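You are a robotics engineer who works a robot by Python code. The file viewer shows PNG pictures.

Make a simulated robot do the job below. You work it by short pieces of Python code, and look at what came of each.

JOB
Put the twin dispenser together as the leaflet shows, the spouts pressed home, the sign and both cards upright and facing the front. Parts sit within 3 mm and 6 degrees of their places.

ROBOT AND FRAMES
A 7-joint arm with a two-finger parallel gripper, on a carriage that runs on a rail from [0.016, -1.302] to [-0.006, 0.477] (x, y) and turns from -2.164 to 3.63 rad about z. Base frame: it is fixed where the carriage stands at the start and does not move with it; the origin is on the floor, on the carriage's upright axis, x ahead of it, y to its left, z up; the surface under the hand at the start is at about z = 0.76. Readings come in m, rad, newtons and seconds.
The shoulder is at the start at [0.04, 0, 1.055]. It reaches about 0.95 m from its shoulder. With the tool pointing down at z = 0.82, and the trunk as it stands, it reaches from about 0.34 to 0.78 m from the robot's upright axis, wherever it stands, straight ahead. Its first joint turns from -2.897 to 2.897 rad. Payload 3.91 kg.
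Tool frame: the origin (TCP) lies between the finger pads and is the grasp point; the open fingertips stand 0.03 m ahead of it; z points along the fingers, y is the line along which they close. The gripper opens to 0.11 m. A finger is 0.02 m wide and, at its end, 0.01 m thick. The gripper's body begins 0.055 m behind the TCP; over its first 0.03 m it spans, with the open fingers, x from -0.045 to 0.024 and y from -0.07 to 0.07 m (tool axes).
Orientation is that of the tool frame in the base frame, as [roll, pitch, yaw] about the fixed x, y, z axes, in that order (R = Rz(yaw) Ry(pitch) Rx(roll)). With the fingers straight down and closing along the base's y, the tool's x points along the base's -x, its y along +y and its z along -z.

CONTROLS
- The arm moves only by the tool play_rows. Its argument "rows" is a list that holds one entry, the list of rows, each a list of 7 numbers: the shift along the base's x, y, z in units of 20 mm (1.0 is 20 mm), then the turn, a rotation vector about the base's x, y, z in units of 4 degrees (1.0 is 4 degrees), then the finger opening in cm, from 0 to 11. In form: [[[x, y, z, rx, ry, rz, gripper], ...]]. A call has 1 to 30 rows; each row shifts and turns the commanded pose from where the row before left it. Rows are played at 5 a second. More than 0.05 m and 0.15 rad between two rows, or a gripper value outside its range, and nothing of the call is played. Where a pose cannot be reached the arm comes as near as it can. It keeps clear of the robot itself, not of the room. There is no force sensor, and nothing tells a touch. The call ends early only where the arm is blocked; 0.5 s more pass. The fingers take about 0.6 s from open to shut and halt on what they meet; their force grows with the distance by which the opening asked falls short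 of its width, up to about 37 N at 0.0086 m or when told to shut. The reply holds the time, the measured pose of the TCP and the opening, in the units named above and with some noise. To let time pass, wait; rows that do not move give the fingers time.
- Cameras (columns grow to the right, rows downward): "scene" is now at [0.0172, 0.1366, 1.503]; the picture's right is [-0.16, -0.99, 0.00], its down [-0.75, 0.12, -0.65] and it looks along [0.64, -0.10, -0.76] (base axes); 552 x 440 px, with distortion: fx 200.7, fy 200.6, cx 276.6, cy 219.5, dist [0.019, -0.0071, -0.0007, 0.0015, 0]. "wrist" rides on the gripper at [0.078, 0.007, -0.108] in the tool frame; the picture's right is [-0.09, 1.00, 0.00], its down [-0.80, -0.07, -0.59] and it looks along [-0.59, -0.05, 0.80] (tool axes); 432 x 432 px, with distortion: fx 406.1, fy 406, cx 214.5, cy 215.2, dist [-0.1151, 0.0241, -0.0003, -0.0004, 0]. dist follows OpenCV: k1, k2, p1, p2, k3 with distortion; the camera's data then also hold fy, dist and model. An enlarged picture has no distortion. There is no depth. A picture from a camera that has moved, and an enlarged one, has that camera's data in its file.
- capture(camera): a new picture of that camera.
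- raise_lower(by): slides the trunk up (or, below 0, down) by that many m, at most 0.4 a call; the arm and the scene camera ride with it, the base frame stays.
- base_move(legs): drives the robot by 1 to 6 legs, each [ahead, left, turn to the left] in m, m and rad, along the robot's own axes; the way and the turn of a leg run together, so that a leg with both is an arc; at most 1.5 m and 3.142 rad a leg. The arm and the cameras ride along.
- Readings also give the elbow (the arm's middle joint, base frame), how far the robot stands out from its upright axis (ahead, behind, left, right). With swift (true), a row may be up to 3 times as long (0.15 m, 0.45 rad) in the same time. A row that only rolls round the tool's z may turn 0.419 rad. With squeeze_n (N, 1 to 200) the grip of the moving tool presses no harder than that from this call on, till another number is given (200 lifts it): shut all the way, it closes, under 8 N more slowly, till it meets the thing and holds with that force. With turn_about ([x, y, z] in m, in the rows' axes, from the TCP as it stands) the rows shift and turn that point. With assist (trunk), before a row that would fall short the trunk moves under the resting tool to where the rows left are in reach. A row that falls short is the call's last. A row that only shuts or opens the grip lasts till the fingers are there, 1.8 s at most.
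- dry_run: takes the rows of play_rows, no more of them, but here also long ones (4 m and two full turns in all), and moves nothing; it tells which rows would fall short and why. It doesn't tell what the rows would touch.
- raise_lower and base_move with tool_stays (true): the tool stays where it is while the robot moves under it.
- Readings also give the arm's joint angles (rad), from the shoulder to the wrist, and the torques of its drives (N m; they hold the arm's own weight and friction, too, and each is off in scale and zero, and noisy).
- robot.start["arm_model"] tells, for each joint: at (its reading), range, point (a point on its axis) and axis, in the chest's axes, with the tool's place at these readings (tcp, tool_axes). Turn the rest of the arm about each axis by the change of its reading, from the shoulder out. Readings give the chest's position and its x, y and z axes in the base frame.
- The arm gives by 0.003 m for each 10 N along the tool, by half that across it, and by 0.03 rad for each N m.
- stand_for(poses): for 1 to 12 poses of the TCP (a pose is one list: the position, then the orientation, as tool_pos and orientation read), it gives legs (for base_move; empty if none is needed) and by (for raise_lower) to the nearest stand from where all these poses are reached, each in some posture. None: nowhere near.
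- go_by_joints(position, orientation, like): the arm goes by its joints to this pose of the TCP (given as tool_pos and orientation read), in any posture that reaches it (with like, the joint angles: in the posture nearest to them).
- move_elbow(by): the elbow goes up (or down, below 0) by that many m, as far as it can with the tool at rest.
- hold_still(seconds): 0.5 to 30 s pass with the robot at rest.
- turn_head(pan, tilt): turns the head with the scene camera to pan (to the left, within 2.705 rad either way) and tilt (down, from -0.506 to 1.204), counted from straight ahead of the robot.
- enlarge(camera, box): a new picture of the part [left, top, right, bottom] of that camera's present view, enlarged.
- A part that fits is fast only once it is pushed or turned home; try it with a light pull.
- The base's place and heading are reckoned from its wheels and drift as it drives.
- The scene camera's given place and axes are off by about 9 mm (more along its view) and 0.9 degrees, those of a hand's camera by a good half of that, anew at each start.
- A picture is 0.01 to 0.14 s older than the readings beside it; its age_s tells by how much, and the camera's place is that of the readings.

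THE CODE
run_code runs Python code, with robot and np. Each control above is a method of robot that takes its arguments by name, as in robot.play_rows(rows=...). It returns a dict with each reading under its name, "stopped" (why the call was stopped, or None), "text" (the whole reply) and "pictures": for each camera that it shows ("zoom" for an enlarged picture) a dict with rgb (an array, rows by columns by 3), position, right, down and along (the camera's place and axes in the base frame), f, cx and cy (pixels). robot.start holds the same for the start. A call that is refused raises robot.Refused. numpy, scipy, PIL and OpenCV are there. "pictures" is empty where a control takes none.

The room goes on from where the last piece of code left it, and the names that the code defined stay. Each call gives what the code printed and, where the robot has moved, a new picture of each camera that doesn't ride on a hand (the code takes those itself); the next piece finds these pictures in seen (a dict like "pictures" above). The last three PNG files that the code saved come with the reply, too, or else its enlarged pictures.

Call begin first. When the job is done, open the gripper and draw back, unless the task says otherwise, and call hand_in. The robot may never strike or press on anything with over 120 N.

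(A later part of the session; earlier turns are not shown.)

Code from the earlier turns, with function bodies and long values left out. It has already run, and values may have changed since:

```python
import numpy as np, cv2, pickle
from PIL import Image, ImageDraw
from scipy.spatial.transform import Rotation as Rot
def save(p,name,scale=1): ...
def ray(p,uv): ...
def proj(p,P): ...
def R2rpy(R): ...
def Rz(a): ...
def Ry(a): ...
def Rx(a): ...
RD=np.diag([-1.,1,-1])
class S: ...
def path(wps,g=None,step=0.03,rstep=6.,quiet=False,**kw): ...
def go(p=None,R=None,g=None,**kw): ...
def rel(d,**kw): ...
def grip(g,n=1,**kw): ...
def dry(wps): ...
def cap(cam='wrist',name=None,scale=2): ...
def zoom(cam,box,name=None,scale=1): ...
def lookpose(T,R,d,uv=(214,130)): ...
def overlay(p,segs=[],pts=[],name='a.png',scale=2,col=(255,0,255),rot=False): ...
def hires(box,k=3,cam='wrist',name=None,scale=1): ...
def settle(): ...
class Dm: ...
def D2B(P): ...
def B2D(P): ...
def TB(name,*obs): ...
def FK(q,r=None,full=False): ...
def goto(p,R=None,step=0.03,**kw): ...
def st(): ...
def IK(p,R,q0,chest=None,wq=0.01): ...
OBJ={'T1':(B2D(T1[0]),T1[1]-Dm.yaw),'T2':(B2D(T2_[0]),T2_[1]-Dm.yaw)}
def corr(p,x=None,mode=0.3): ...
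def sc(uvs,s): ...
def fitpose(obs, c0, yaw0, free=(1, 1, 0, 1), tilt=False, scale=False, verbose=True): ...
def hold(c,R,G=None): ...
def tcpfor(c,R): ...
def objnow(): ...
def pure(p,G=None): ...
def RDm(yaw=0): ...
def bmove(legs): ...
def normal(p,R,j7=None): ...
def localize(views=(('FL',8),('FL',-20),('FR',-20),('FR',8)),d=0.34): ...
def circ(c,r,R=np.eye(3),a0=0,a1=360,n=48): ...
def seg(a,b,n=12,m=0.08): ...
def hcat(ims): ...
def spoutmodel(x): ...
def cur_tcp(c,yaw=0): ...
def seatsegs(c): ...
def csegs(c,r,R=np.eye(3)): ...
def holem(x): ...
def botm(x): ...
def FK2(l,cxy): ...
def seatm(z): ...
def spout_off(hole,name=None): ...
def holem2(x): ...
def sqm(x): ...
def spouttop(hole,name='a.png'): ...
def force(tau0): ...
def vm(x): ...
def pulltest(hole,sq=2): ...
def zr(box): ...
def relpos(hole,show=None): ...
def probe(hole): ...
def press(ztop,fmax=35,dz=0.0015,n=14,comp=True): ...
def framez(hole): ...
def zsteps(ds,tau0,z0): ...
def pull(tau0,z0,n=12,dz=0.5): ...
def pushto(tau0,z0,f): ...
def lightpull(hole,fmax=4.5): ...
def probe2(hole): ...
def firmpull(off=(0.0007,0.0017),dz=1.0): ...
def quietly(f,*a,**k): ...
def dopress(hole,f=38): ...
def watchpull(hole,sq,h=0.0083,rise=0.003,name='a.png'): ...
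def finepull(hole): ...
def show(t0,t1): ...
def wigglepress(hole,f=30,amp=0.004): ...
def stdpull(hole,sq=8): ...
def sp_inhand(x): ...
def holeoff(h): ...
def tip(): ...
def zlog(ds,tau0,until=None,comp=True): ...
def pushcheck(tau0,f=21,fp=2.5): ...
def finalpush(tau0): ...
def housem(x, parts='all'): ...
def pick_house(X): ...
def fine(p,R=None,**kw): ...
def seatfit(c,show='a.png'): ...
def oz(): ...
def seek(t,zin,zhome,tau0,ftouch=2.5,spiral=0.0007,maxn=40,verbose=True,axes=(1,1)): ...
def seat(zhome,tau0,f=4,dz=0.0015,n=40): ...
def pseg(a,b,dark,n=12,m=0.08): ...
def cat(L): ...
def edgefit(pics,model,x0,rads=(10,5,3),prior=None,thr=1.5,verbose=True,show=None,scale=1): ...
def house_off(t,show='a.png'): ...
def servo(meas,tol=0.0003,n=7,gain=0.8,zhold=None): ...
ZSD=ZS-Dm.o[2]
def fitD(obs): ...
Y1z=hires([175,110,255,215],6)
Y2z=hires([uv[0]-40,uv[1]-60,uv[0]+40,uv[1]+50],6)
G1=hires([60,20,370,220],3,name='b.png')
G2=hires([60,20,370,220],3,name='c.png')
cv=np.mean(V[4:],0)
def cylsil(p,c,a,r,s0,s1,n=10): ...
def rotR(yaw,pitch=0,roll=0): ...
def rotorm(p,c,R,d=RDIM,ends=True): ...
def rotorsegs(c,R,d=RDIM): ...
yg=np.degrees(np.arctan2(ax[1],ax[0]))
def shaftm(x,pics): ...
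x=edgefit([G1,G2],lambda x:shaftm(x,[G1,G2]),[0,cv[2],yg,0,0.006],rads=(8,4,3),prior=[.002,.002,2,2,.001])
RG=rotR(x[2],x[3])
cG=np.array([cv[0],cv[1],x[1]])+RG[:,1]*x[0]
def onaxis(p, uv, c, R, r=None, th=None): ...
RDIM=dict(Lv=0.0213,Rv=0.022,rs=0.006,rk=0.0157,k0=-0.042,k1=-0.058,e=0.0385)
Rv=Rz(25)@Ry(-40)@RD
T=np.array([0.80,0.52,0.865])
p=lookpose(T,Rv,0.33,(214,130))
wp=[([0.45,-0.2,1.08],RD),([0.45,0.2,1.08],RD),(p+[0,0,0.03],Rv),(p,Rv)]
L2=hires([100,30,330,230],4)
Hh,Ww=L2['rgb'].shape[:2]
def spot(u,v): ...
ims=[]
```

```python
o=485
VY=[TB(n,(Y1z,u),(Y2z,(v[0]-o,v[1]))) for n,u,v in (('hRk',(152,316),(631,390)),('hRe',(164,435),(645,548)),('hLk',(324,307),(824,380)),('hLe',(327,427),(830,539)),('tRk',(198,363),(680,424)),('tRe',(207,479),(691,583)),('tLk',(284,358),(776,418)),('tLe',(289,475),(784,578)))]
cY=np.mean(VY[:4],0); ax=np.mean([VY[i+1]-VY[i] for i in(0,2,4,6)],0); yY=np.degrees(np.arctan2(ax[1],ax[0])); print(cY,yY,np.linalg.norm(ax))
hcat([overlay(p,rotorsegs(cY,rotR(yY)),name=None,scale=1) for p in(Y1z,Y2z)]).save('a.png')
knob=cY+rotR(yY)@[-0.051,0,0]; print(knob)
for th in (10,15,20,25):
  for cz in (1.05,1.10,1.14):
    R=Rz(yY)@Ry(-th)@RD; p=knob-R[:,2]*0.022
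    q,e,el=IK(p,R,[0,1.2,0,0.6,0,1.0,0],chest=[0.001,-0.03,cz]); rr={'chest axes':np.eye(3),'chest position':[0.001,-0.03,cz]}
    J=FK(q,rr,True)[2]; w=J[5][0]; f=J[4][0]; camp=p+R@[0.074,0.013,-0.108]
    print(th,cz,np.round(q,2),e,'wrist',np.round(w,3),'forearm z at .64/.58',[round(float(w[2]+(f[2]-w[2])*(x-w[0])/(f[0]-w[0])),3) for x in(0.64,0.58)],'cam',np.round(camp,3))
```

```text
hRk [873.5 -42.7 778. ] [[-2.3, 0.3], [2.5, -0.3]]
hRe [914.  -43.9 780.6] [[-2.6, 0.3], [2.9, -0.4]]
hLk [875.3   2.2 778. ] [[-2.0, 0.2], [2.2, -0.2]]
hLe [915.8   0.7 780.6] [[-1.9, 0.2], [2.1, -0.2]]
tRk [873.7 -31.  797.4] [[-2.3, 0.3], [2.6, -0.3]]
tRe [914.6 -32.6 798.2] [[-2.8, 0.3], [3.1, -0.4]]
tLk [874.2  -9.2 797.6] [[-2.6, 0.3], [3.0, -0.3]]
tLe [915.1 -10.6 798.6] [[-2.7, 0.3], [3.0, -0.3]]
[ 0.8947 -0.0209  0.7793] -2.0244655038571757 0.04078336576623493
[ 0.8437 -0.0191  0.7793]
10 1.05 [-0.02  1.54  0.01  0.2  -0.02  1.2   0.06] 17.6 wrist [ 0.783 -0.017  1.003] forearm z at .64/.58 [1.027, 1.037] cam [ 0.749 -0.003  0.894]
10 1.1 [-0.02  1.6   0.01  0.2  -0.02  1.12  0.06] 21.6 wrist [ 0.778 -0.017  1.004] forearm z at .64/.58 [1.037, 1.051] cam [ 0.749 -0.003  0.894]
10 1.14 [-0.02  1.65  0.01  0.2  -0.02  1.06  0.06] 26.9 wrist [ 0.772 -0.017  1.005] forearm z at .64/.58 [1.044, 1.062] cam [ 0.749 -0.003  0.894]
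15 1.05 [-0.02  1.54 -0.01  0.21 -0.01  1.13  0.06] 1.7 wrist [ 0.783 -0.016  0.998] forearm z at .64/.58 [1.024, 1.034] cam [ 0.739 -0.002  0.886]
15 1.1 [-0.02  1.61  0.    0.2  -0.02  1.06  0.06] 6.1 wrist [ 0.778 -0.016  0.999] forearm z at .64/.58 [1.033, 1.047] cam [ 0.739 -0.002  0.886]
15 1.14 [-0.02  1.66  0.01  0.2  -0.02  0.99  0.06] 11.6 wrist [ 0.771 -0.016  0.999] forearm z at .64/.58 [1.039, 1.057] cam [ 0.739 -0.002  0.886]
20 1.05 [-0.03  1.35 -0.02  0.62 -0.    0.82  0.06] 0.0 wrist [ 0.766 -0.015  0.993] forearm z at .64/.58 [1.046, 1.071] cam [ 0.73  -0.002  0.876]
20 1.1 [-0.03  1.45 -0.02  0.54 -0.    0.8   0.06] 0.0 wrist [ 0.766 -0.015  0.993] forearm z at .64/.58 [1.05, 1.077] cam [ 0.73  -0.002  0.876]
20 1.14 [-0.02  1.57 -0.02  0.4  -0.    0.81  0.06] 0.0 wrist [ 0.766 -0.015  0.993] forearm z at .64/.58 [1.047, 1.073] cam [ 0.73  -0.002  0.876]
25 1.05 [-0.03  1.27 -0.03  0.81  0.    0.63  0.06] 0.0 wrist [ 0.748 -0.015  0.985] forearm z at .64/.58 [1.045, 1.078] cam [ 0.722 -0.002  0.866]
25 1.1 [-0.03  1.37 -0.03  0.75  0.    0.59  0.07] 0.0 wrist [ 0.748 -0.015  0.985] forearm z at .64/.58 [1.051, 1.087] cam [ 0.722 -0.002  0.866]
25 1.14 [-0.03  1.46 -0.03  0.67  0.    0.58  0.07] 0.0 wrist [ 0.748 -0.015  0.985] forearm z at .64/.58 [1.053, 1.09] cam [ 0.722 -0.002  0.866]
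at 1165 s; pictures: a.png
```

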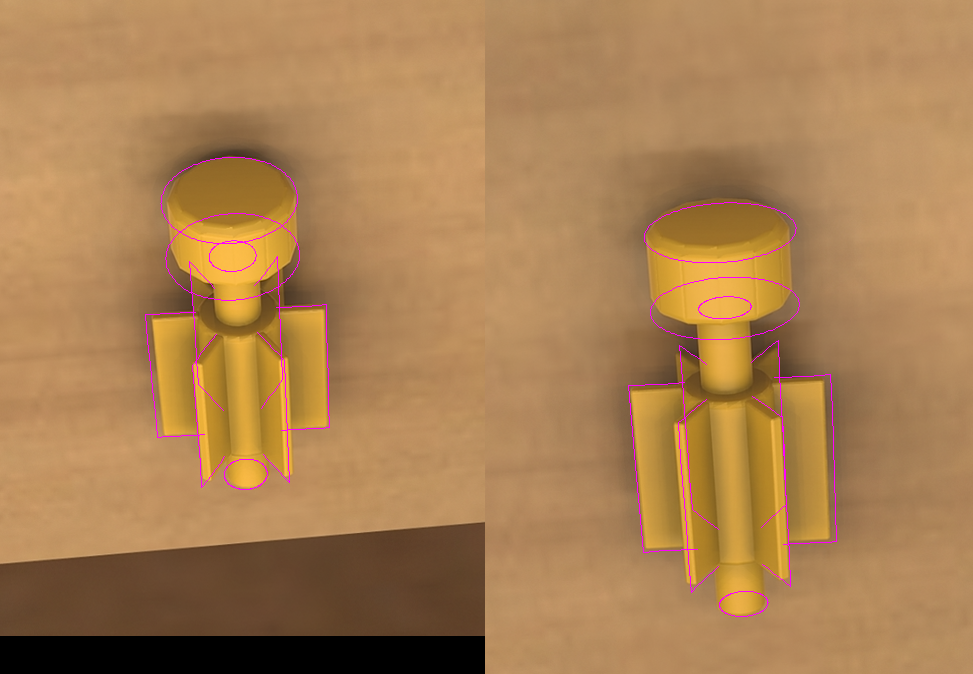

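```python
OBJ['Y']=(B2D(cY),yY-Dm.yaw)
yG=np.degrees(R2rpy(RG)[2]); kG=cG+RG@[-0.0505,0,0]
R=Rz(yG)@RD; grip(0.052)
path([([0.50,-0.26,1.0],Rz(60)@RD),([kG[0],kG[1],0.93],R)],quiet=True); goto(kG+[0,0,0.06],R); st()
H=hires([110,60,320,260],3)
def rotorsegs(c,R,d=RDIM,nv=6):
    a=R[:,0]; Rc=R@Ry(90); out=csegs(c+a*d['k0'],d['rk'],Rc)+csegs(c+a*d['k1'],d['rk'],Rc)+csegs(c+a*d['e'],d['rs'],Rc)+csegs(c+a*d['k0'],d['rs'],Rc)
    for th in np.arange(nv)*360/nv+90+180/nv:
        u=R@[0,np.cos(np.radians(th)),np.sin(np.radians(th))]; A=c+u*d['Rv']-a*d['Lv']; B=c+u*d['Rv']+a*d['Lv']; out+=[(A,B),(A,A-u*0.013),(B,B-u*0.013)]
    return out
overlay(H,rotorsegs(cG,RG,nv=8),name='a.png',scale=1.5);
```

```text
grip 0.0515
fine err [ 0.28  1.03 -0.92] [-0.06  0.24 -0.05] cmd off [-0.8 -1.1 -2. ] w 0.0515
q [ 0.688  0.895  0.384  1.702 -0.51   0.649 -1.833] tau [  0.67 -22.74   3.58  -4.88  -0.07  -0.04   0.13] elbow [0.2936, -0.2417, 1.3119] chest [0.001, -0.0476, 1.1031]
at 1173 s; pictures: scene, a.png
```

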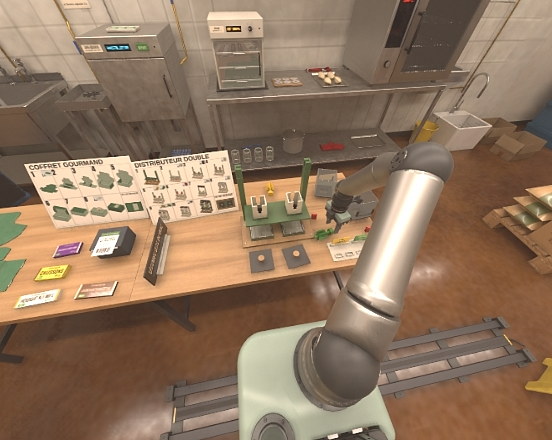

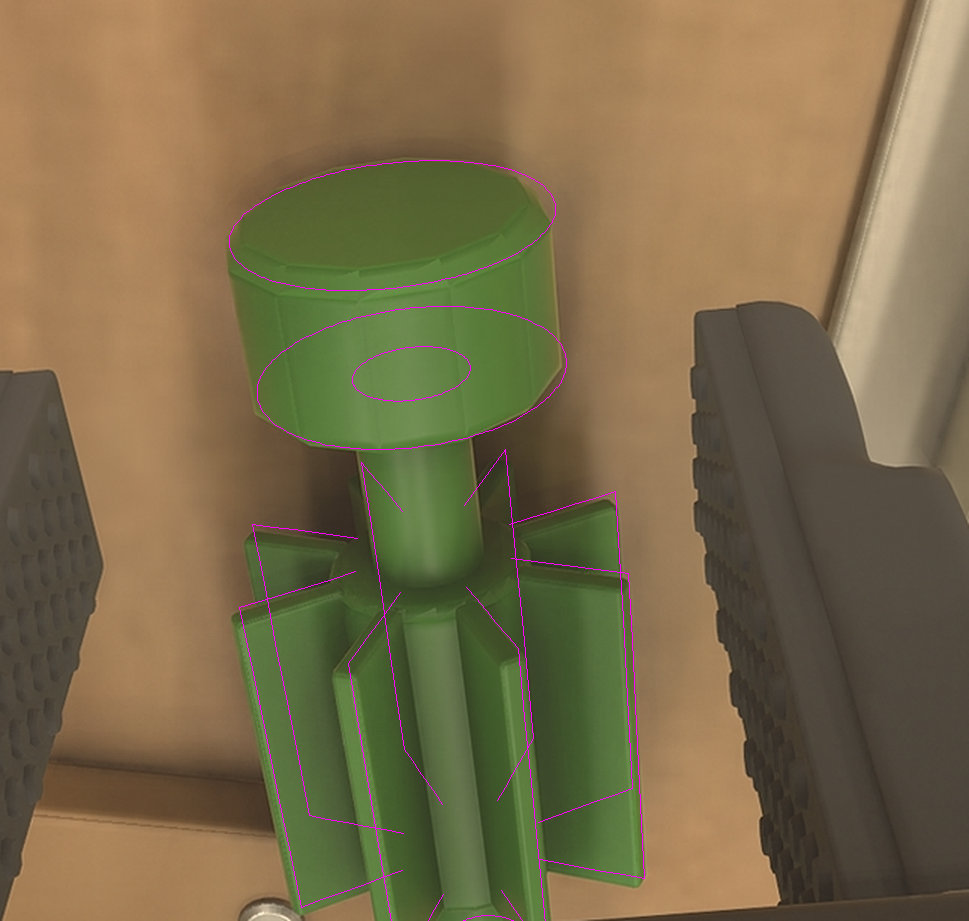

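```python
goto(kG+RG@[0,-0.0003,0]+[0,0,0.020],R,step=0.01); grip(0.0,squeeze_n=30); settle(); G0=(S.p.copy(),S.R.copy())
H0=hires([110,100,320,260],3)
rel([0,0,0.006],step=0.003,quiet=True); rel([0,0,0.06],step=0.015); settle(); print(S.w)
H=hires([110,100,320,260],3)
hcat([overlay(pure(H0),rotorsegs(cG,RG,nv=8),name=None,scale=1.1),overlay(pure(H,G0),rotorsegs(cG,RG,nv=8),name=None,scale=1.1)]).save('a.png')
```

```text
fine err [ 0.77 -0.01  1.12] [-0.06  0.16 -0.06] cmd off [ 1.4 -1.4  0.7] w 0.0515
grip 0.0305
at [ 0.5367 -0.2645  0.868 ] err mm [-2.2  1.   0.6] deg [-0.08  0.19 -0.08] w 0.0305
0.0305
at 1180 s; pictures: scene, a.png
```

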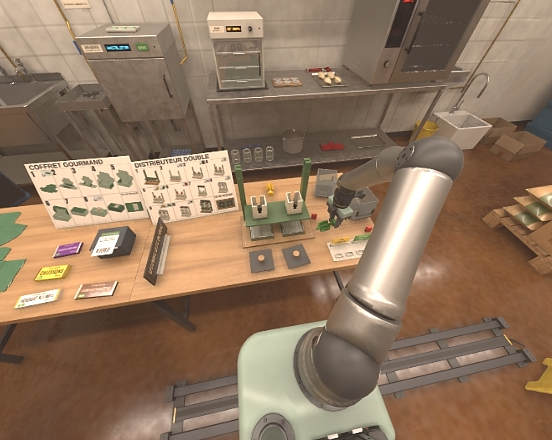

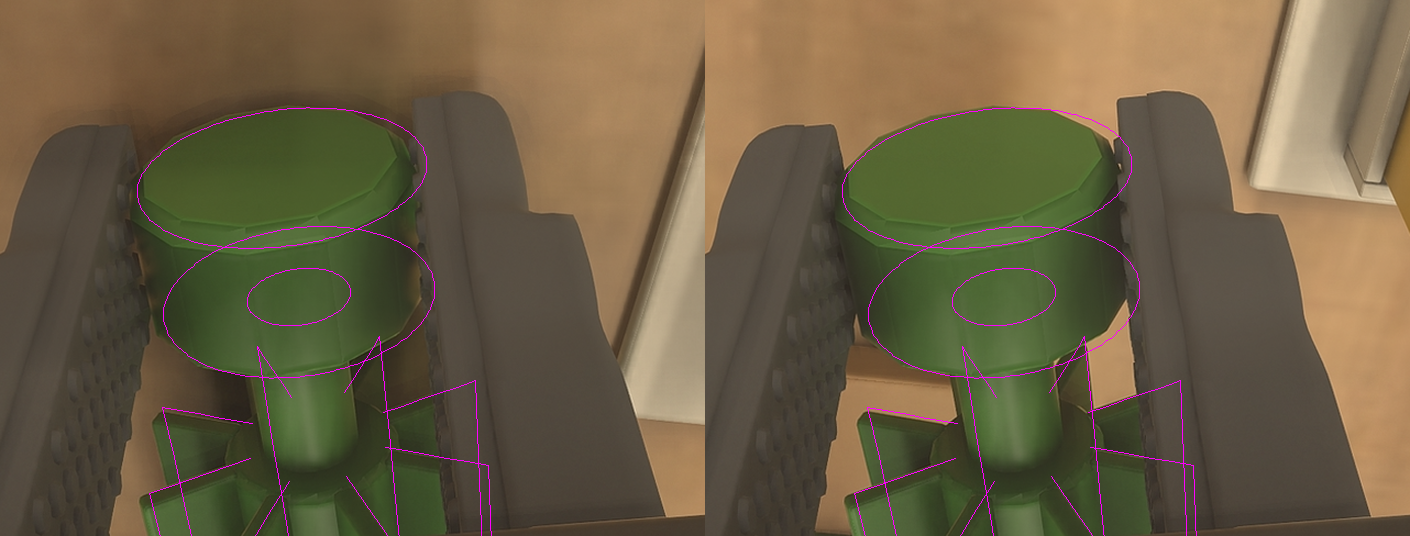

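```python
Hp=pure(H,G0); Rt=G0[1]; a0=-Rt[:,0]; yaw_t=np.degrees(np.arctan2(a0[1],a0[0])); print(yaw_t,yG)
def rm(x):
    R=rotR(x[1],0.16); c=kG+R[:,1]*x[0]+R[:,0]*0.0505
    return [cat(cylsil(Hp,c,R[:,0],0.0059,-0.033,-0.023,14))]
x=edgefit([Hp],rm,[-0.0008,yaw_t],rads=(10,5,3),prior=[.002,.3],show='b.png',scale=2)
R=rotR(yaw_t,0.16); cG2=kG+R[:,1]*x[0]+R[:,0]*0.051; hold(cG2,R,G0)
def hseat(k): return D2B(np.r_[OBJ['H'+k+'top'][:2],0.9619-0.042])
tL=hseat('L'); print(tL)
path([(S.cp+[0,0,0.12],None),([0.47,-0.2,1.05],Rz(50)@RD),([0.48,-0.05,1.06],RD),tcpfor(tL+[0,0,0.09],RDm())],quiet=True)
goto(*tcpfor(tL+[0,0,0.07],RDm())); st()
H=pure(hires([60,40,370,260],3))
def housesegs(c,yaw):
    R=Rz(yaw); P=lambda a,b,h=0:c+R@[a,b,h]; out=[]
    for xx in(-0.03,-0.026,0.026,0.03):
        pts=[P(xx,-0.03),P(xx,-0.0093),P(xx,-0.0093,-0.035),P(xx,-0.00635,-0.035),P(xx,-0.00635,-0.048),P(xx,0.00635,-0.048),P(xx,0.00635,-0.035),P(xx,0.0093,-0.035),P(xx,0.0093),P(xx,0.03)]
        out+=[(pts[i],pts[i+1]) for i in range(9)]
    for yy in(-0.03,0.03): out.append((P(-.03,yy),P(.03,yy)))
    return out
overlay(H,housesegs(tL+[0,0,0.042],Dm.yaw),name='a.png',scale=1.3)
s=cap('scene'); uv=proj(s,tL+[0,0,0.04]); zoom('scene',[uv[0]-46,uv[1]-37,uv[0]+46,uv[1]+37],'c.png',1.5)
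```

```text
103.73382922862935 103.79733312819002
fit [ -0.0011 103.7662] n 28 med mm 0.106 inl 1.0
in hand [-51.2  -0.1  21.2]
[0.6095 0.0611 0.9194]
fine err [ 0.4   0.81 -0.58] [ 0.18 -0.07 -0.01] cmd off [ 0.4 -1.2 -1.4] w 0.0305
q [ 0.04   0.548  0.328  1.723 -0.209  0.901  0.358] tau [  0.53 -19.38   2.88  -6.77   0.09  -0.04   0.04] elbow [0.2719, -0.0458, 1.4059] chest [0.0012, -0.0478, 1.1029]
at 1189 s; pictures: scene, b.png, a.png, c.png
```

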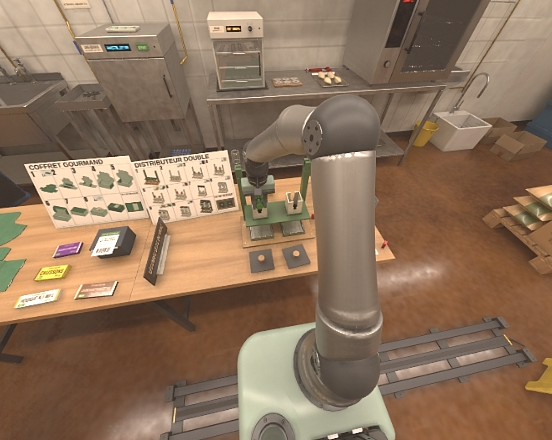

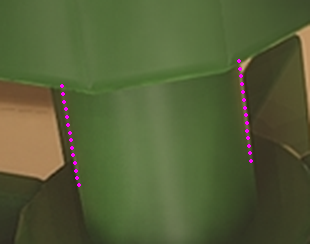

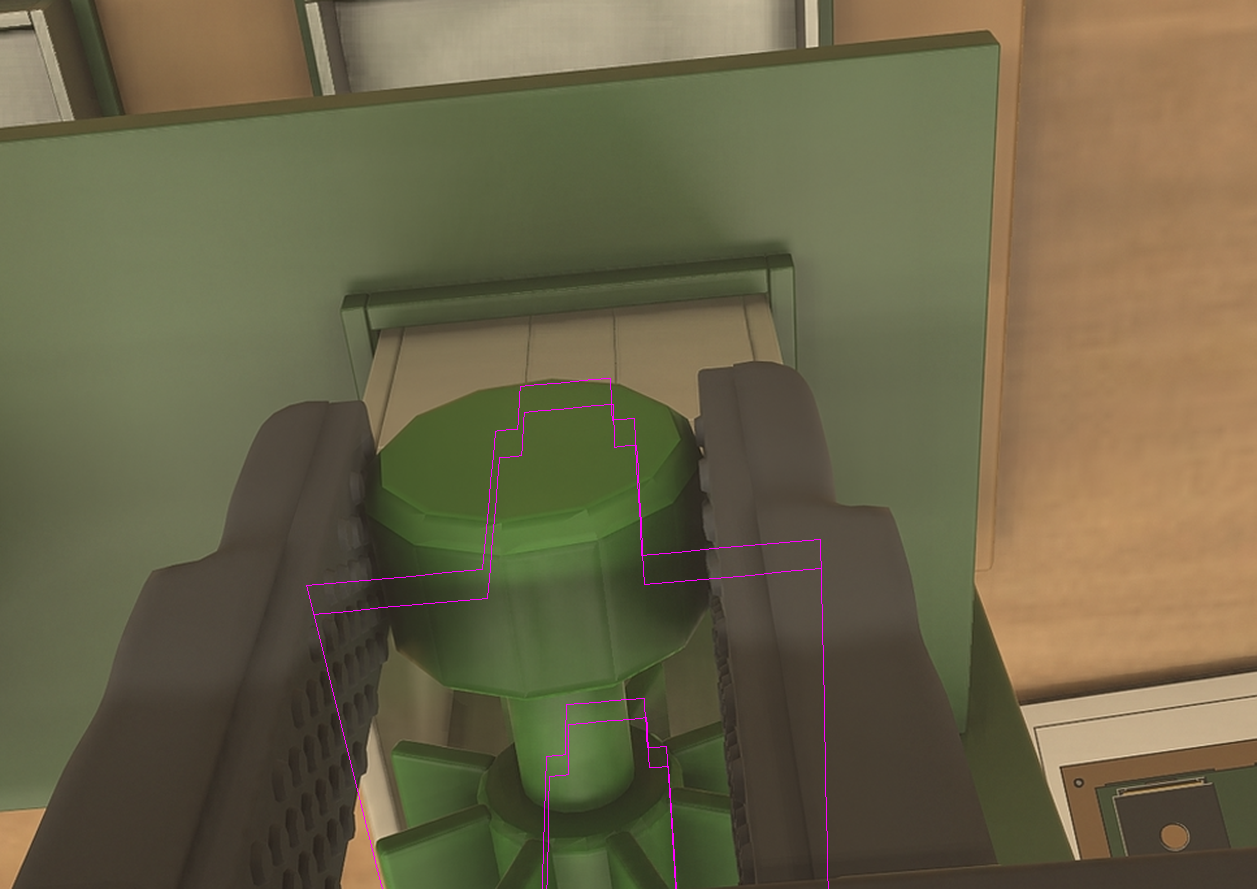

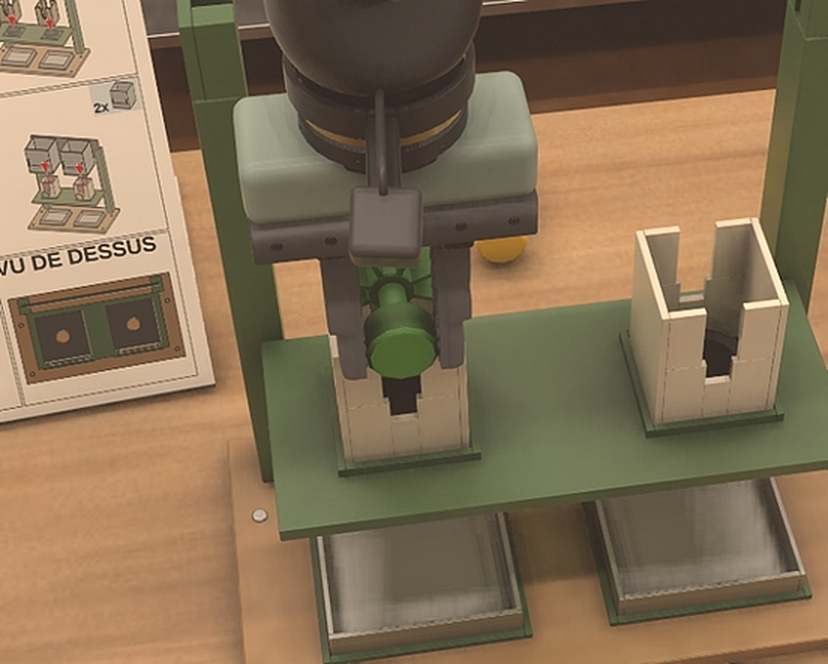

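```python
def curbfit(t,box=[90,10,340,150],show='a.png'):
    H=pure(hires(box,3)); zs_=ZSD+Dm.o[2]
    def m(x):
        R=Rz(Dm.yaw); c0=np.array([x[0],x[1],zs_+0.006]); P=lambda a,b,h=0:c0+R@[a,b,h]; o=x[2]
        return [cat([pseg(P(-0.0343,-o,-0.006),P(-0.0343,o,-0.006),[0,0,1],20),seg(P(-0.0335,-o),P(-0.022,-o),10),seg(P(-0.0335,o),P(-0.022,o),10),seg(P(-.03,-0.0064,0.003),P(-.03,-0.0064,0.014),8),seg(P(-.03,0.0064,0.003),P(-.03,0.0064,0.014),8)])]
    x=edgefit([H],m,[*t[:2],0.0342],rads=(10,5,3),prior=[.002,.002,.0005],verbose=False,show=show,scale=1.5)
    print('curb',np.round((x[:2]-t[:2])*1000,2),round(x[2]*1000,2)); return np.r_[x[:2],t[2]]
t=curbfit(tL)
goto(*tcpfor(t+[0,0,0.066],RDm())); tau0=S.tau.copy()
for h in (0.055,0.045,0.035,0.025,0.018):
    go(*tcpfor(t+[0,0,h],RDm()),step=0.005,quiet=True); F=force(tau0); print(np.round((objnow()[0]-t)*1000,1),np.round(F,1))
    if np.abs(F).max()>4: break
settle(); t2=curbfit(t,show='a.png'); print(np.round((objnow()[0]-t2)*1000,2))
s=cap('scene'); uv=proj(s,tL+[0,0,0.02]); zoom('scene',[uv[0]-30,uv[1]-24,uv[0]+30,uv[1]+24],'c.png',1.5)
```

```text
curb [0.2  0.31] 34.09
fine err [ 0.35 -0.37 -0.38] [ 0.13 -0.1  -0.04] cmd off [ 0.  -0.2 -0.1] w 0.0305
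[ 0.3  0.6 54.2] [ 0.2 -0.1 -0.1]
[-0.9  1.2 44.6] [ 0.2  0.1 -0.1]
[-0.5  0.1 34.6] [ 0.3  0.2 -0. ]
[-0.7 -0.  24.2] [0.4 0.2 0.6]
[ 0.4 -1.2 16.6] [ 0.5  0.2 -0.7]
curb [ 0.16 -1.03] 34.14
[ 0.53 -0.18 17.68]
at 1196 s; pictures: scene, a.png, c.png
```

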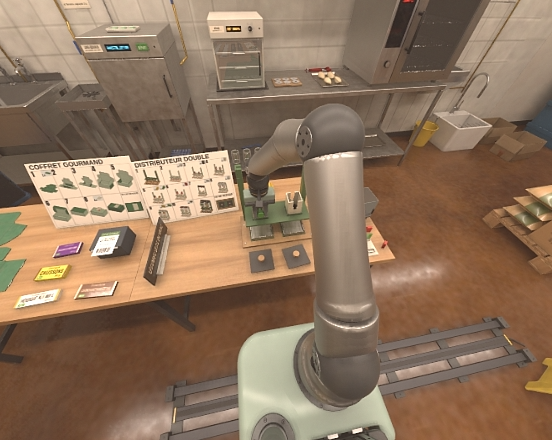

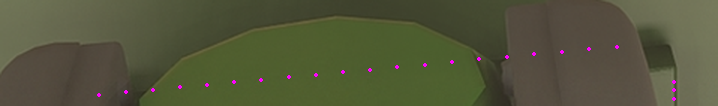

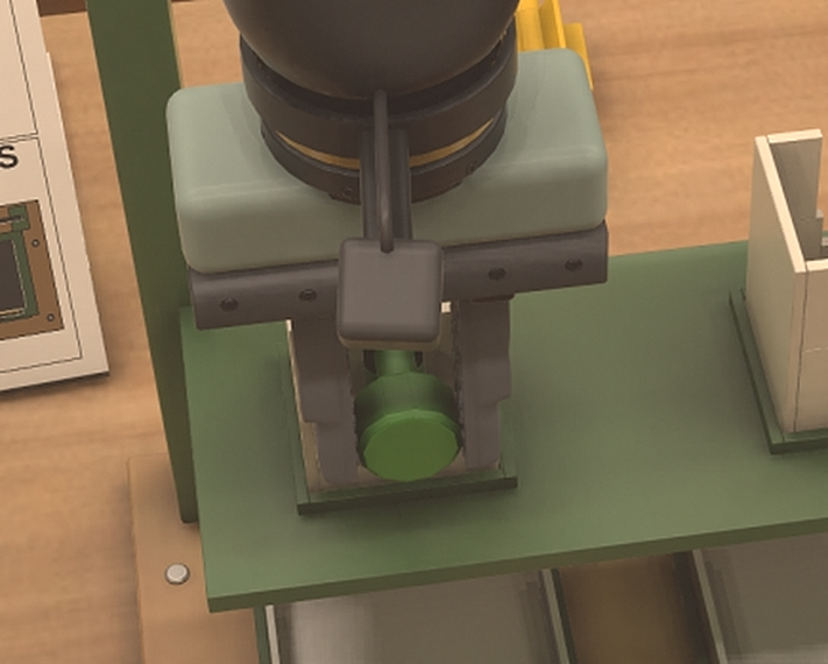

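```python
def descend(t,tau0,fstop=3.5,dz=0.0015,n=40,zmin=-0.004,track=0.5):
    log=[]
    for i in range(n):
        F=force(tau0); c=objnow()[0]-t; log.append((*np.round(c*1000,1).tolist(),np.round(F).astype(int).tolist()))
        if F[2]>fstop or c[2]<zmin: break
        lat=np.where(np.abs(F[:2])>1.8,np.clip(F[:2]*0.00015,-0.0006,0.0006),np.clip(-c[:2]*track,-0.0006,0.0006)*(np.abs(c[:2])>0.0004))
        rel(np.r_[lat,-dz],quiet=True)
    print(log); return objnow()[0]-t
descend(t,tau0)
H=pure(hires([60,40,370,260],3)); overlay(H,housesegs(t+[0,0,0.042],Dm.yaw),name='a.png',scale=1.0);
```

```text
[(0.7, -1.2, 17.7, [1, 0, -1]), (-0.8, 0.7, 15.7, [1, 0, -1]), (0.4, -0.0, 14.4, [1, 0, -1]), (0.4, 0.1, 13.4, [1, 0, 0]), (-0.3, 0.0, 11.9, [1, 0, 0]), (-0.1, 0.3, 10.0, [1, 0, 0]), (0.6, -0.6, 9.2, [1, 0, 0]), (0.1, 0.4, 7.2, [0, 0, 0]), (0.5, 0.7, 6.3, [1, 0, 0]), (-0.8, -0.2, 3.8, [1, 0, -2]), (-0.8, -0.1, 2.9, [1, 0, -1]), (-0.1, -0.9, 2.0, [0, 0, 0]), (-0.7, 0.3, 0.7, [0, 0, 3]), (-0.2, 0.1, 0.8, [0, -2, 6])]
at 1202 s; pictures: scene, a.png
```

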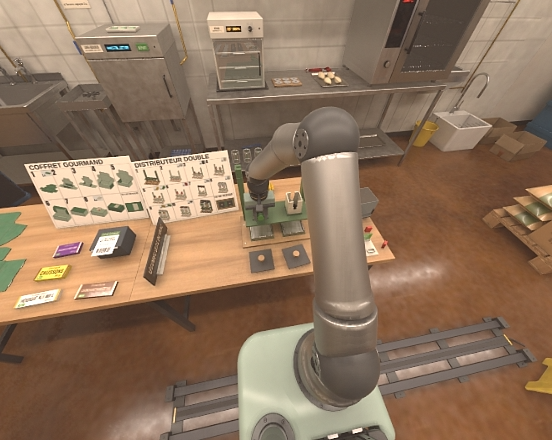

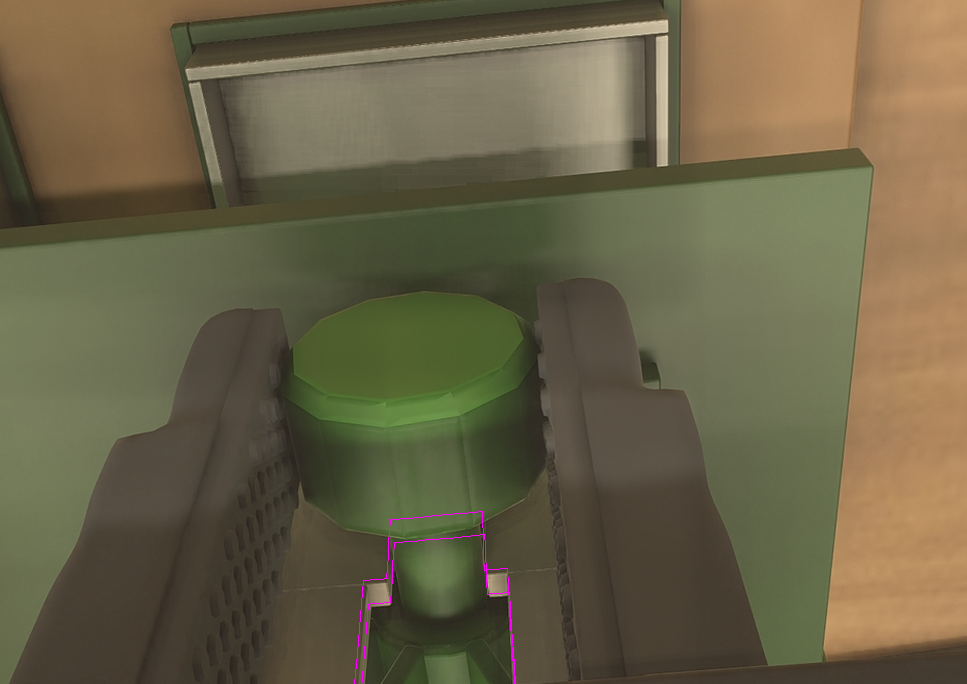

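```python
rel([0,0,0.001],quiet=True); print(np.round(force(tau0),1)); grip(0.045,squeeze_n=200); rel([0,0,0.03],step=0.008,quiet=True); rel([0,0,0.05],quiet=True); grip(0.09)
go(t+[0.01,0,0.13],RD,quiet=True); settle()
H=hires([100,20,330,220],3); overlay(H,housesegs(t+[0,0,0.042],Dm.yaw)+rotorsegs(t,RDm(),nv=8),name='a.png',scale=1.5); save(H,'b.png',1.5); OBJ['tL']=B2D(t)
```

```text
[1.4 0.3 0.8]
grip 0.0457
grip 0.0907
at 1208 s; pictures: scene, a.png, b.png
```

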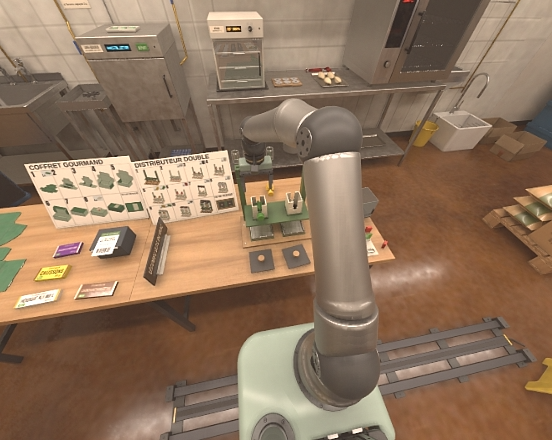

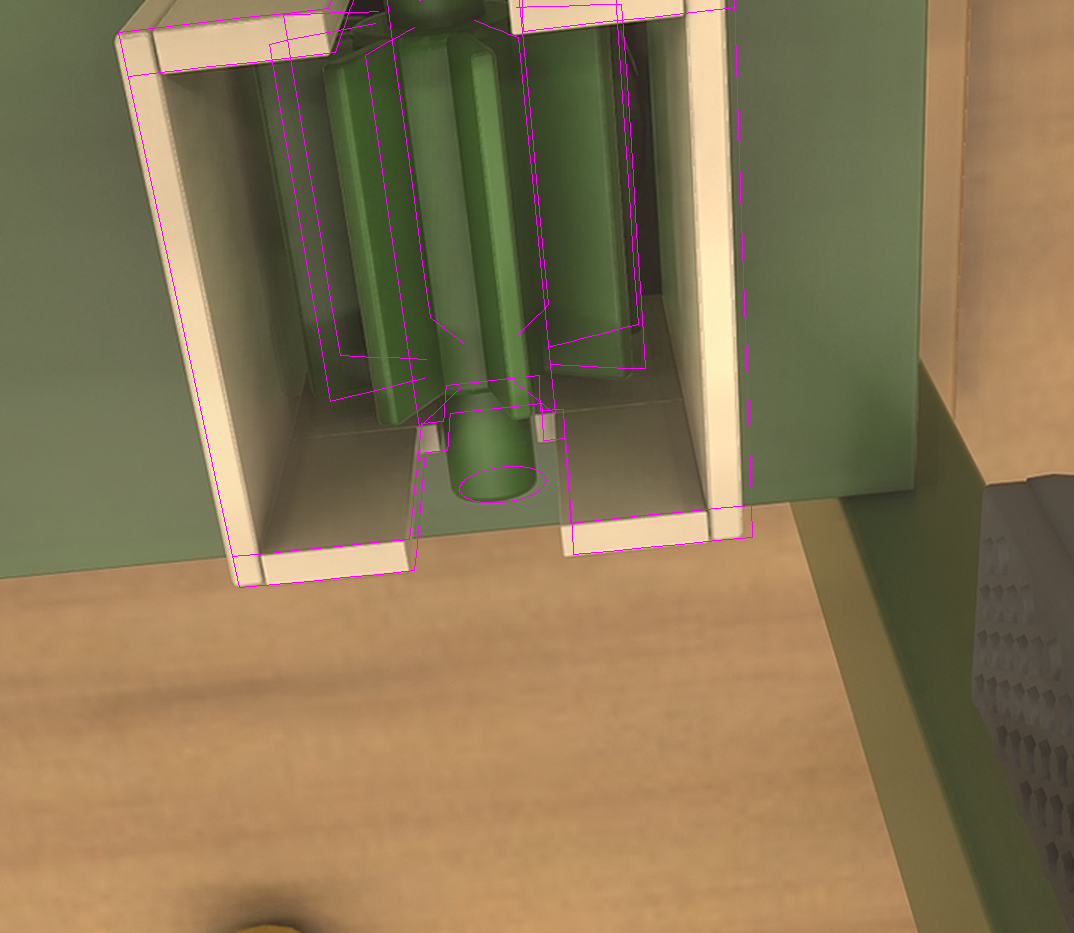

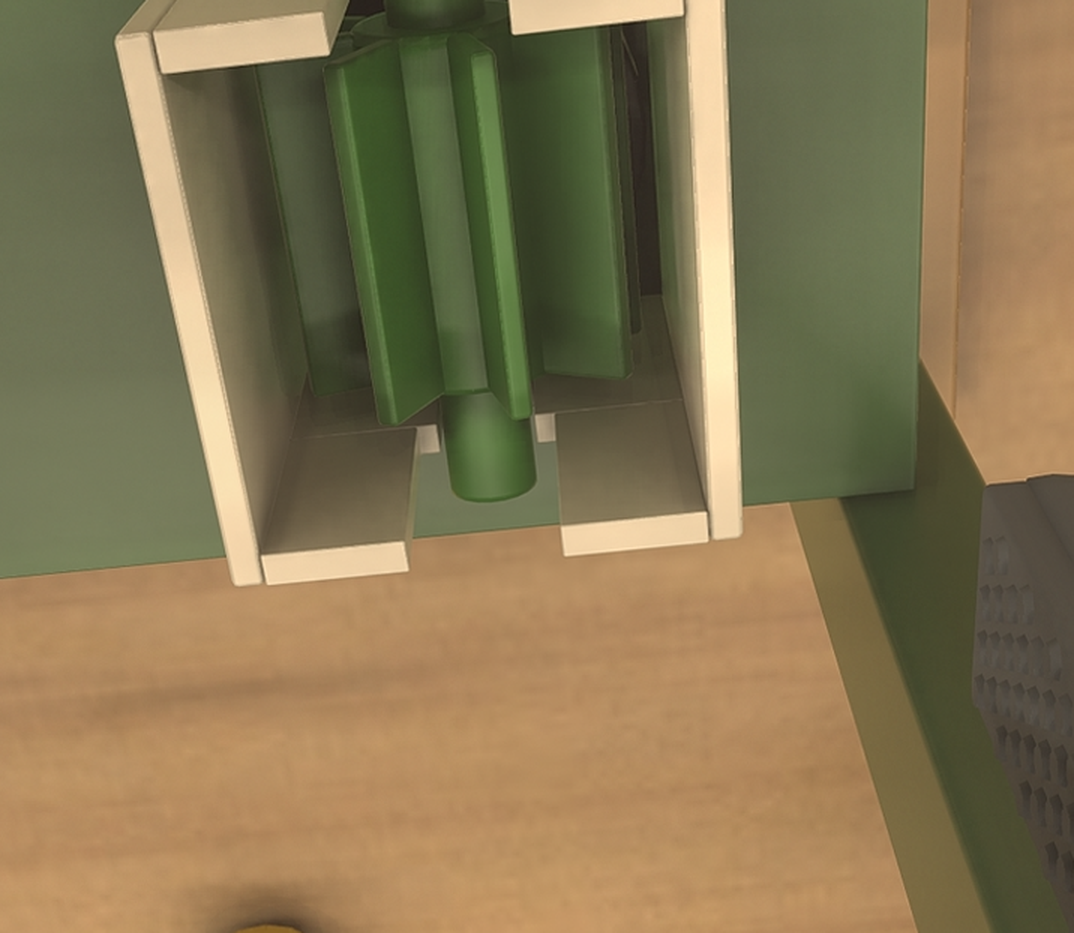

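```python
def turnknob(t,ang,th=0,r0=0):
    kn=t+RDm()@[-0.051,0,0]; Rg=RDm()@Rx(r0)@Ry(-th)@RD; pg=kn-Rg[:,2]*0.021
    quietly(grip,0.048); go(pg+[0,0,0.075],Rg,quiet=True); go(pg+[0,0,0.02],Rg,quiet=True,step=0.015); goto(pg,Rg,step=0.006)
    tau0=S.tau.copy(); grip(0.0,squeeze_n=6); print(np.round(force(tau0),1))
    a=RDm()[:,0]; n=4; c=S.cp.copy(); R0=S.cR.copy(); kc=c+R0[:,2]*0.021; wps=[]
    for i in range(1,n+1):
        Q=Rot.from_rotvec(a*np.radians(ang)*i/n).as_matrix(); wps.append((kc+Q@(c-kc),Q@R0))
    path(wps); print(np.round(force(tau0),1)); grip(0.048,squeeze_n=200); rel([0,0,0.02],step=0.007,quiet=True); rel([0,0,0.06],quiet=True)
def rotorview(t,nv):
    quietly(grip,0.09); go(t+[-0.005,0,0.13],RD,quiet=True); settle()
    H=hires([100,0,330,200],3); overlay(H,housesegs(t+[0,0,0.042],Dm.yaw)+rotorsegs(t,RDm(),nv=nv),name='a.png',scale=1.5); return H
t=t+[0,-0.0005,0]
turnknob(t,-7.5); H=rotorview(t,8)
```

```text
fine err [0.48 0.05 0.3 ] [-0.11  0.18 -0.16] cmd off [0.5 0.4 1.9] w 0.0475
grip 0.0307
[ 0.3  0.3 -0.7]
at [0.5595 0.0629 0.9409] err mm [ 0.4 -0.1  0.4] deg [ 0.14  0.02 -0.13] w 0.0307
[ 0.2  0.2 -1. ]
grip 0.0478
at 1221 s; pictures: scene, a.png
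```

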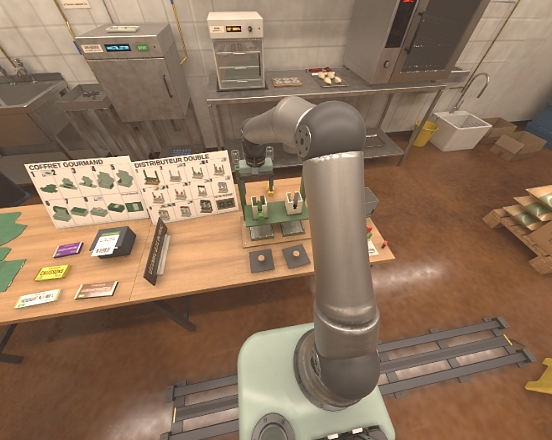

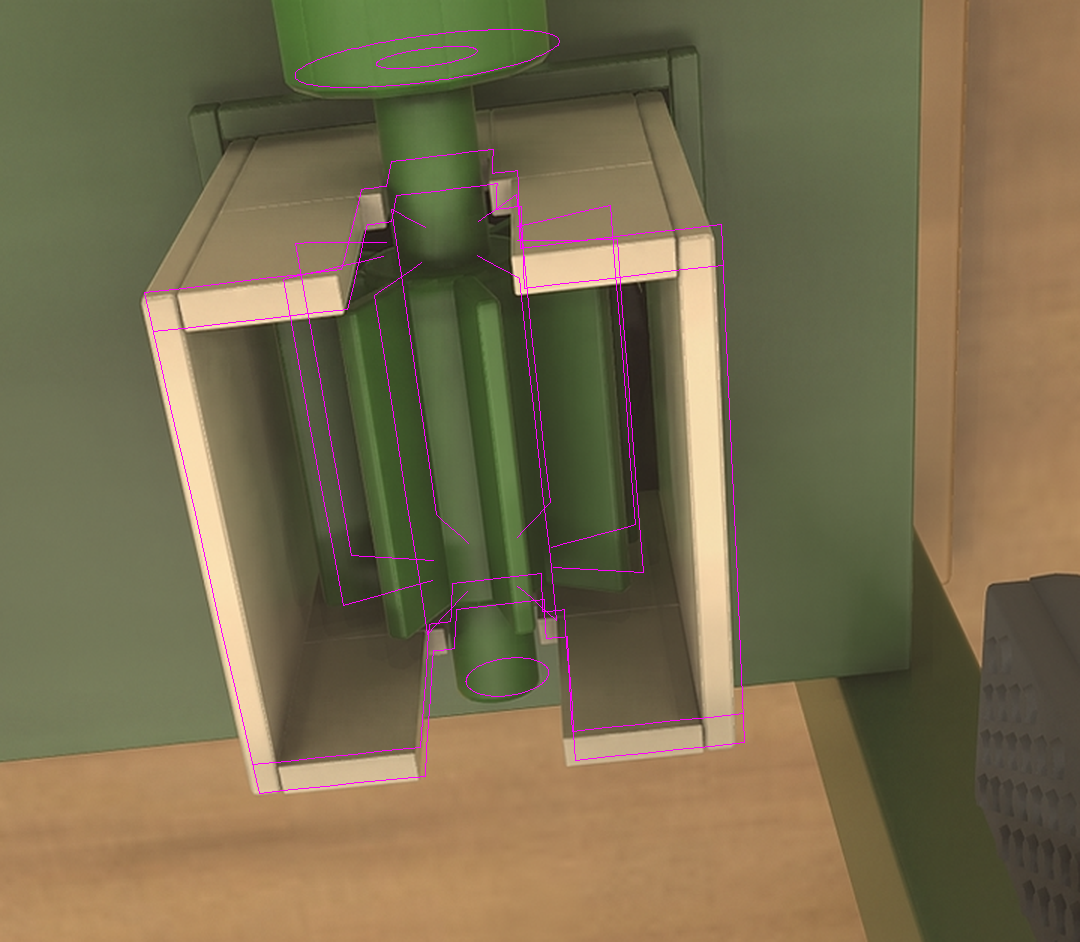

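```python
kY=cY+rotR(yY,-3)@[-0.0505,0,0]; print(kY)
Rg=Rz(yY)@Ry(-25)@RD; pg=kY-Rg[:,2]*0.021
grip(0.055)
go([0.56,-0.018,1.08],RD,quiet=True); normal([0.56,-0.018,1.08],RD)
wp=[([0.66,-0.018,1.07],Rz(yY)@Ry(-15)@RD),([0.78,-0.018,1.03],Rg),([pg[0],pg[1],0.98],Rg),(pg+[0,0,0.07],Rg),(pg,Rg)]; dry(wp)
path(wp[:2],step=0.02); st()
path(wp[2:4],step=0.015); settle(); st()
H=hires([110,40,320,260],3); overlay(H,rotorsegs(cY,rotR(yY,-3)),name='a.png',scale=1.4)
s=cap('scene'); uv=proj(s,[0.72,-0.02,0.95]); zoom('scene',[uv[0]-55,uv[1]-44,uv[0]+55,uv[1]+44],'c.png',1.5)
```

```text
[ 0.8443 -0.0191  0.7767]
grip 0.0556
byj [ 0.   2.  -0.7] [ 0.1   0.1  -0.05]
q [-0.044  0.422  0.023  1.677 -0.009  1.044  0.068] tau [  0.62 -18.22   1.12  -7.75  -0.1    0.1    0.14] elbow [0.2313, -0.0395, 1.435] chest [0.0011, -0.0476, 1.1025]
every row is in reach
at [ 0.7817 -0.0168  1.0298] err mm [ 1.7  1.2 -0.2] deg [0.18 0.1  0.17] w 0.0556
q [-0.054  0.848 -0.005  1.134 -0.042  0.726  0.108] tau [  0.12 -25.68   0.34  -8.2   -0.09  -0.5    0.13] elbow [0.3519, -0.0319, 1.3273] chest [0.0009, -0.0475, 1.1025]
at [ 0.8361 -0.0183  0.8639] err mm [ 0.7  0.5 -1.8] deg [0.29 0.12 0.12] w 0.0556
q [-0.047  1.255 -0.005  0.799 -0.038  0.654  0.105] tau [  0.2  -29.41   0.44  -8.12  -0.06  -0.41   0.1 ] elbow [0.4134, -0.0283, 1.1875] chest [0.0011, -0.0475, 1.1025]
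at 1231 s; pictures: scene, a.png, c.png
```

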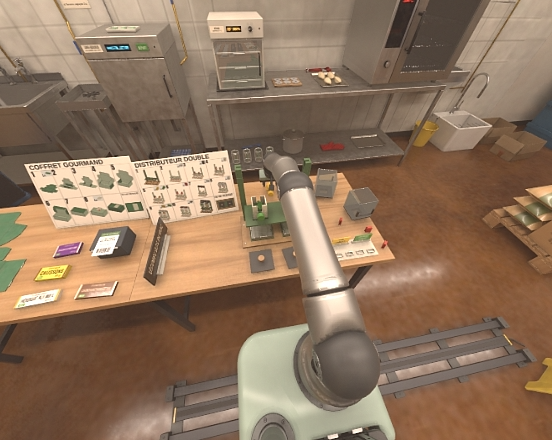

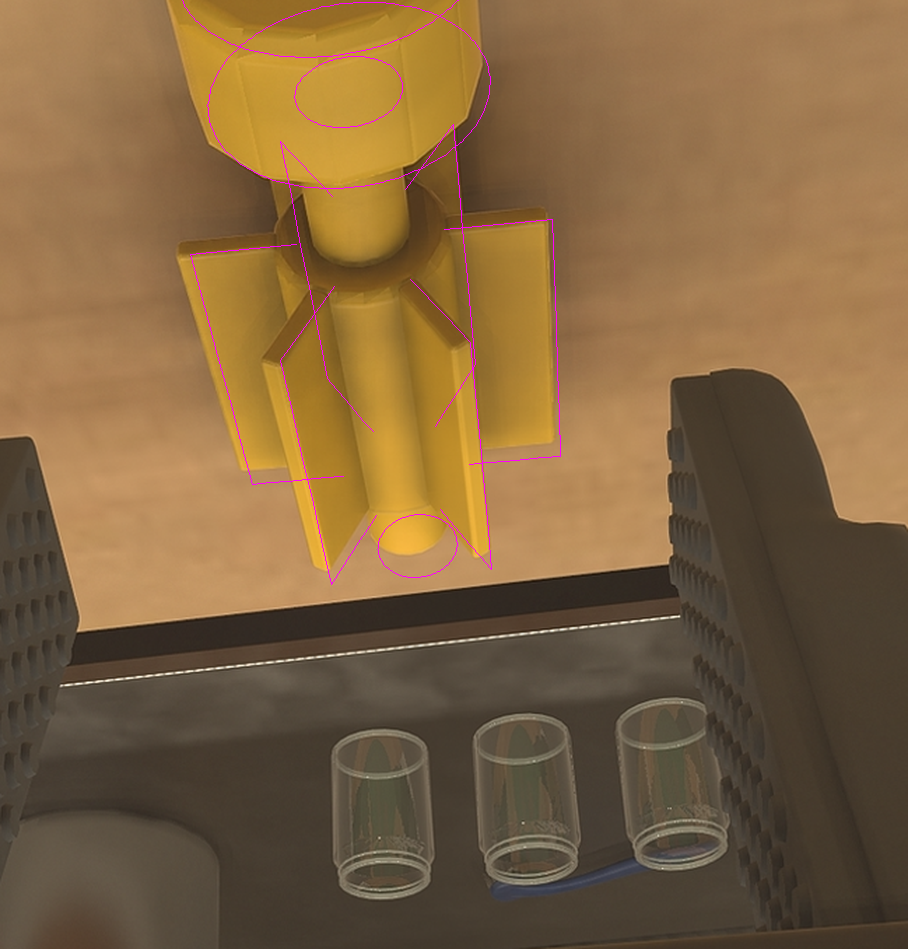

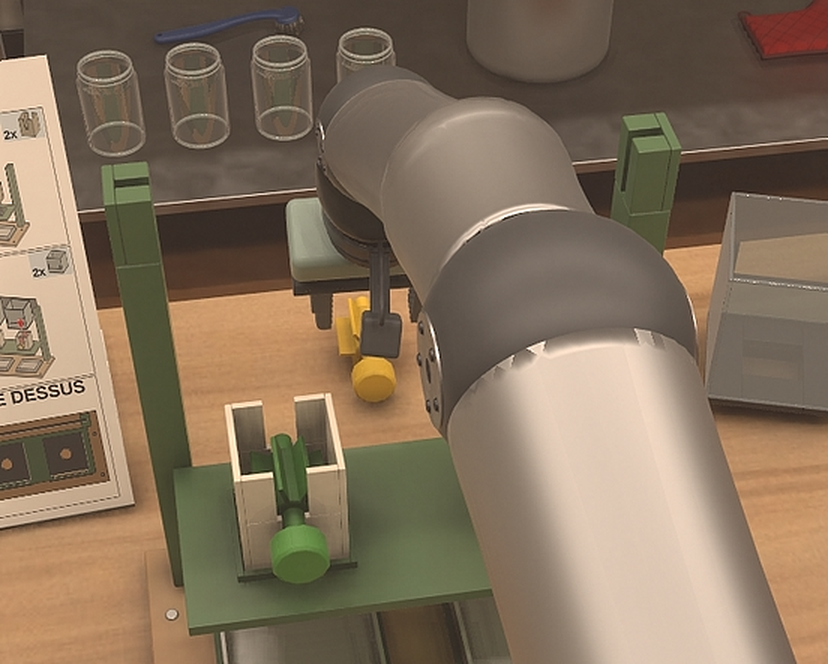

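```python
L_,Rv_=0.0210,0.0218; s60=np.sin(np.radians(60))*Rv_
MP=[(-L_,-Rv_,0.001),(L_,-Rv_,0.001),(-L_,Rv_,0.001),(L_,Rv_,0.001),(-L_,-Rv_/2,s60),(L_,-Rv_/2,s60),(-L_,Rv_/2,s60),(L_,Rv_/2,s60)]
u1=[(152,318),(164,435),(324,309),(327,427),(198,363),(207,479),(284,358),(289,475)]
u2=np.array([(631,391),(645,548),(824,381),(830,539),(680,424),(691,583),(776,418),(784,578)])-[485,0]
u3=sc([(178,258),(242,470),(549,221),(553,441),(270,362),(320,570),(460,345),(481,554)],1.4)
ob3=[(H,m,u) for m,u in zip(MP,u3)]
fitpose(ob3+[(Y1z,m,u) for m,u in zip(MP,u1)]+[(Y2z,m,u) for m,u in zip(MP,u2)],cY,yY,free=(1,1,1,1),tilt=True)
cY2,RY2=fitpose(ob3,cY,yY,free=(1,1,1,1),tilt=True)
overlay(H,rotorsegs(cY2,RY2),name='a.png',scale=1.4);
```

```text
pose [895.  -21.3 777.6] rpy [ 0.1   0.16 -2.06] scale 1.0 res [ 1.61  0.44  1.23  0.57 -0.15  0.82  0.27  0.77  1.34  0.59  1.26  0.1   0.89  0.54  0.78  0.39 -0.33 -0.3  -0.61 -0.47 -1.57 -0.29 -1.57 -0.6  -1.12 -0.5
 -1.1  -0.41 -1.32 -0.38 -1.33 -0.49  0.87 -0.33  0.88 -0.06 -0.54 -0.32 -0.52 -0.13  0.13 -0.44  0.46 -0.04  0.13 -0.22  0.18  0.02]
pose [890.8 -21.7 780.3] rpy [ 0.16  0.95 -2.16] scale 1.0 res [ 0.02 -0.47 -0.   -0.04 -0.49 -0.12 -0.12  0.16  0.03  0.22  0.21 -0.09  0.22  0.16  0.16  0.2 ]
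at 1231 s; pictures: a.png
```

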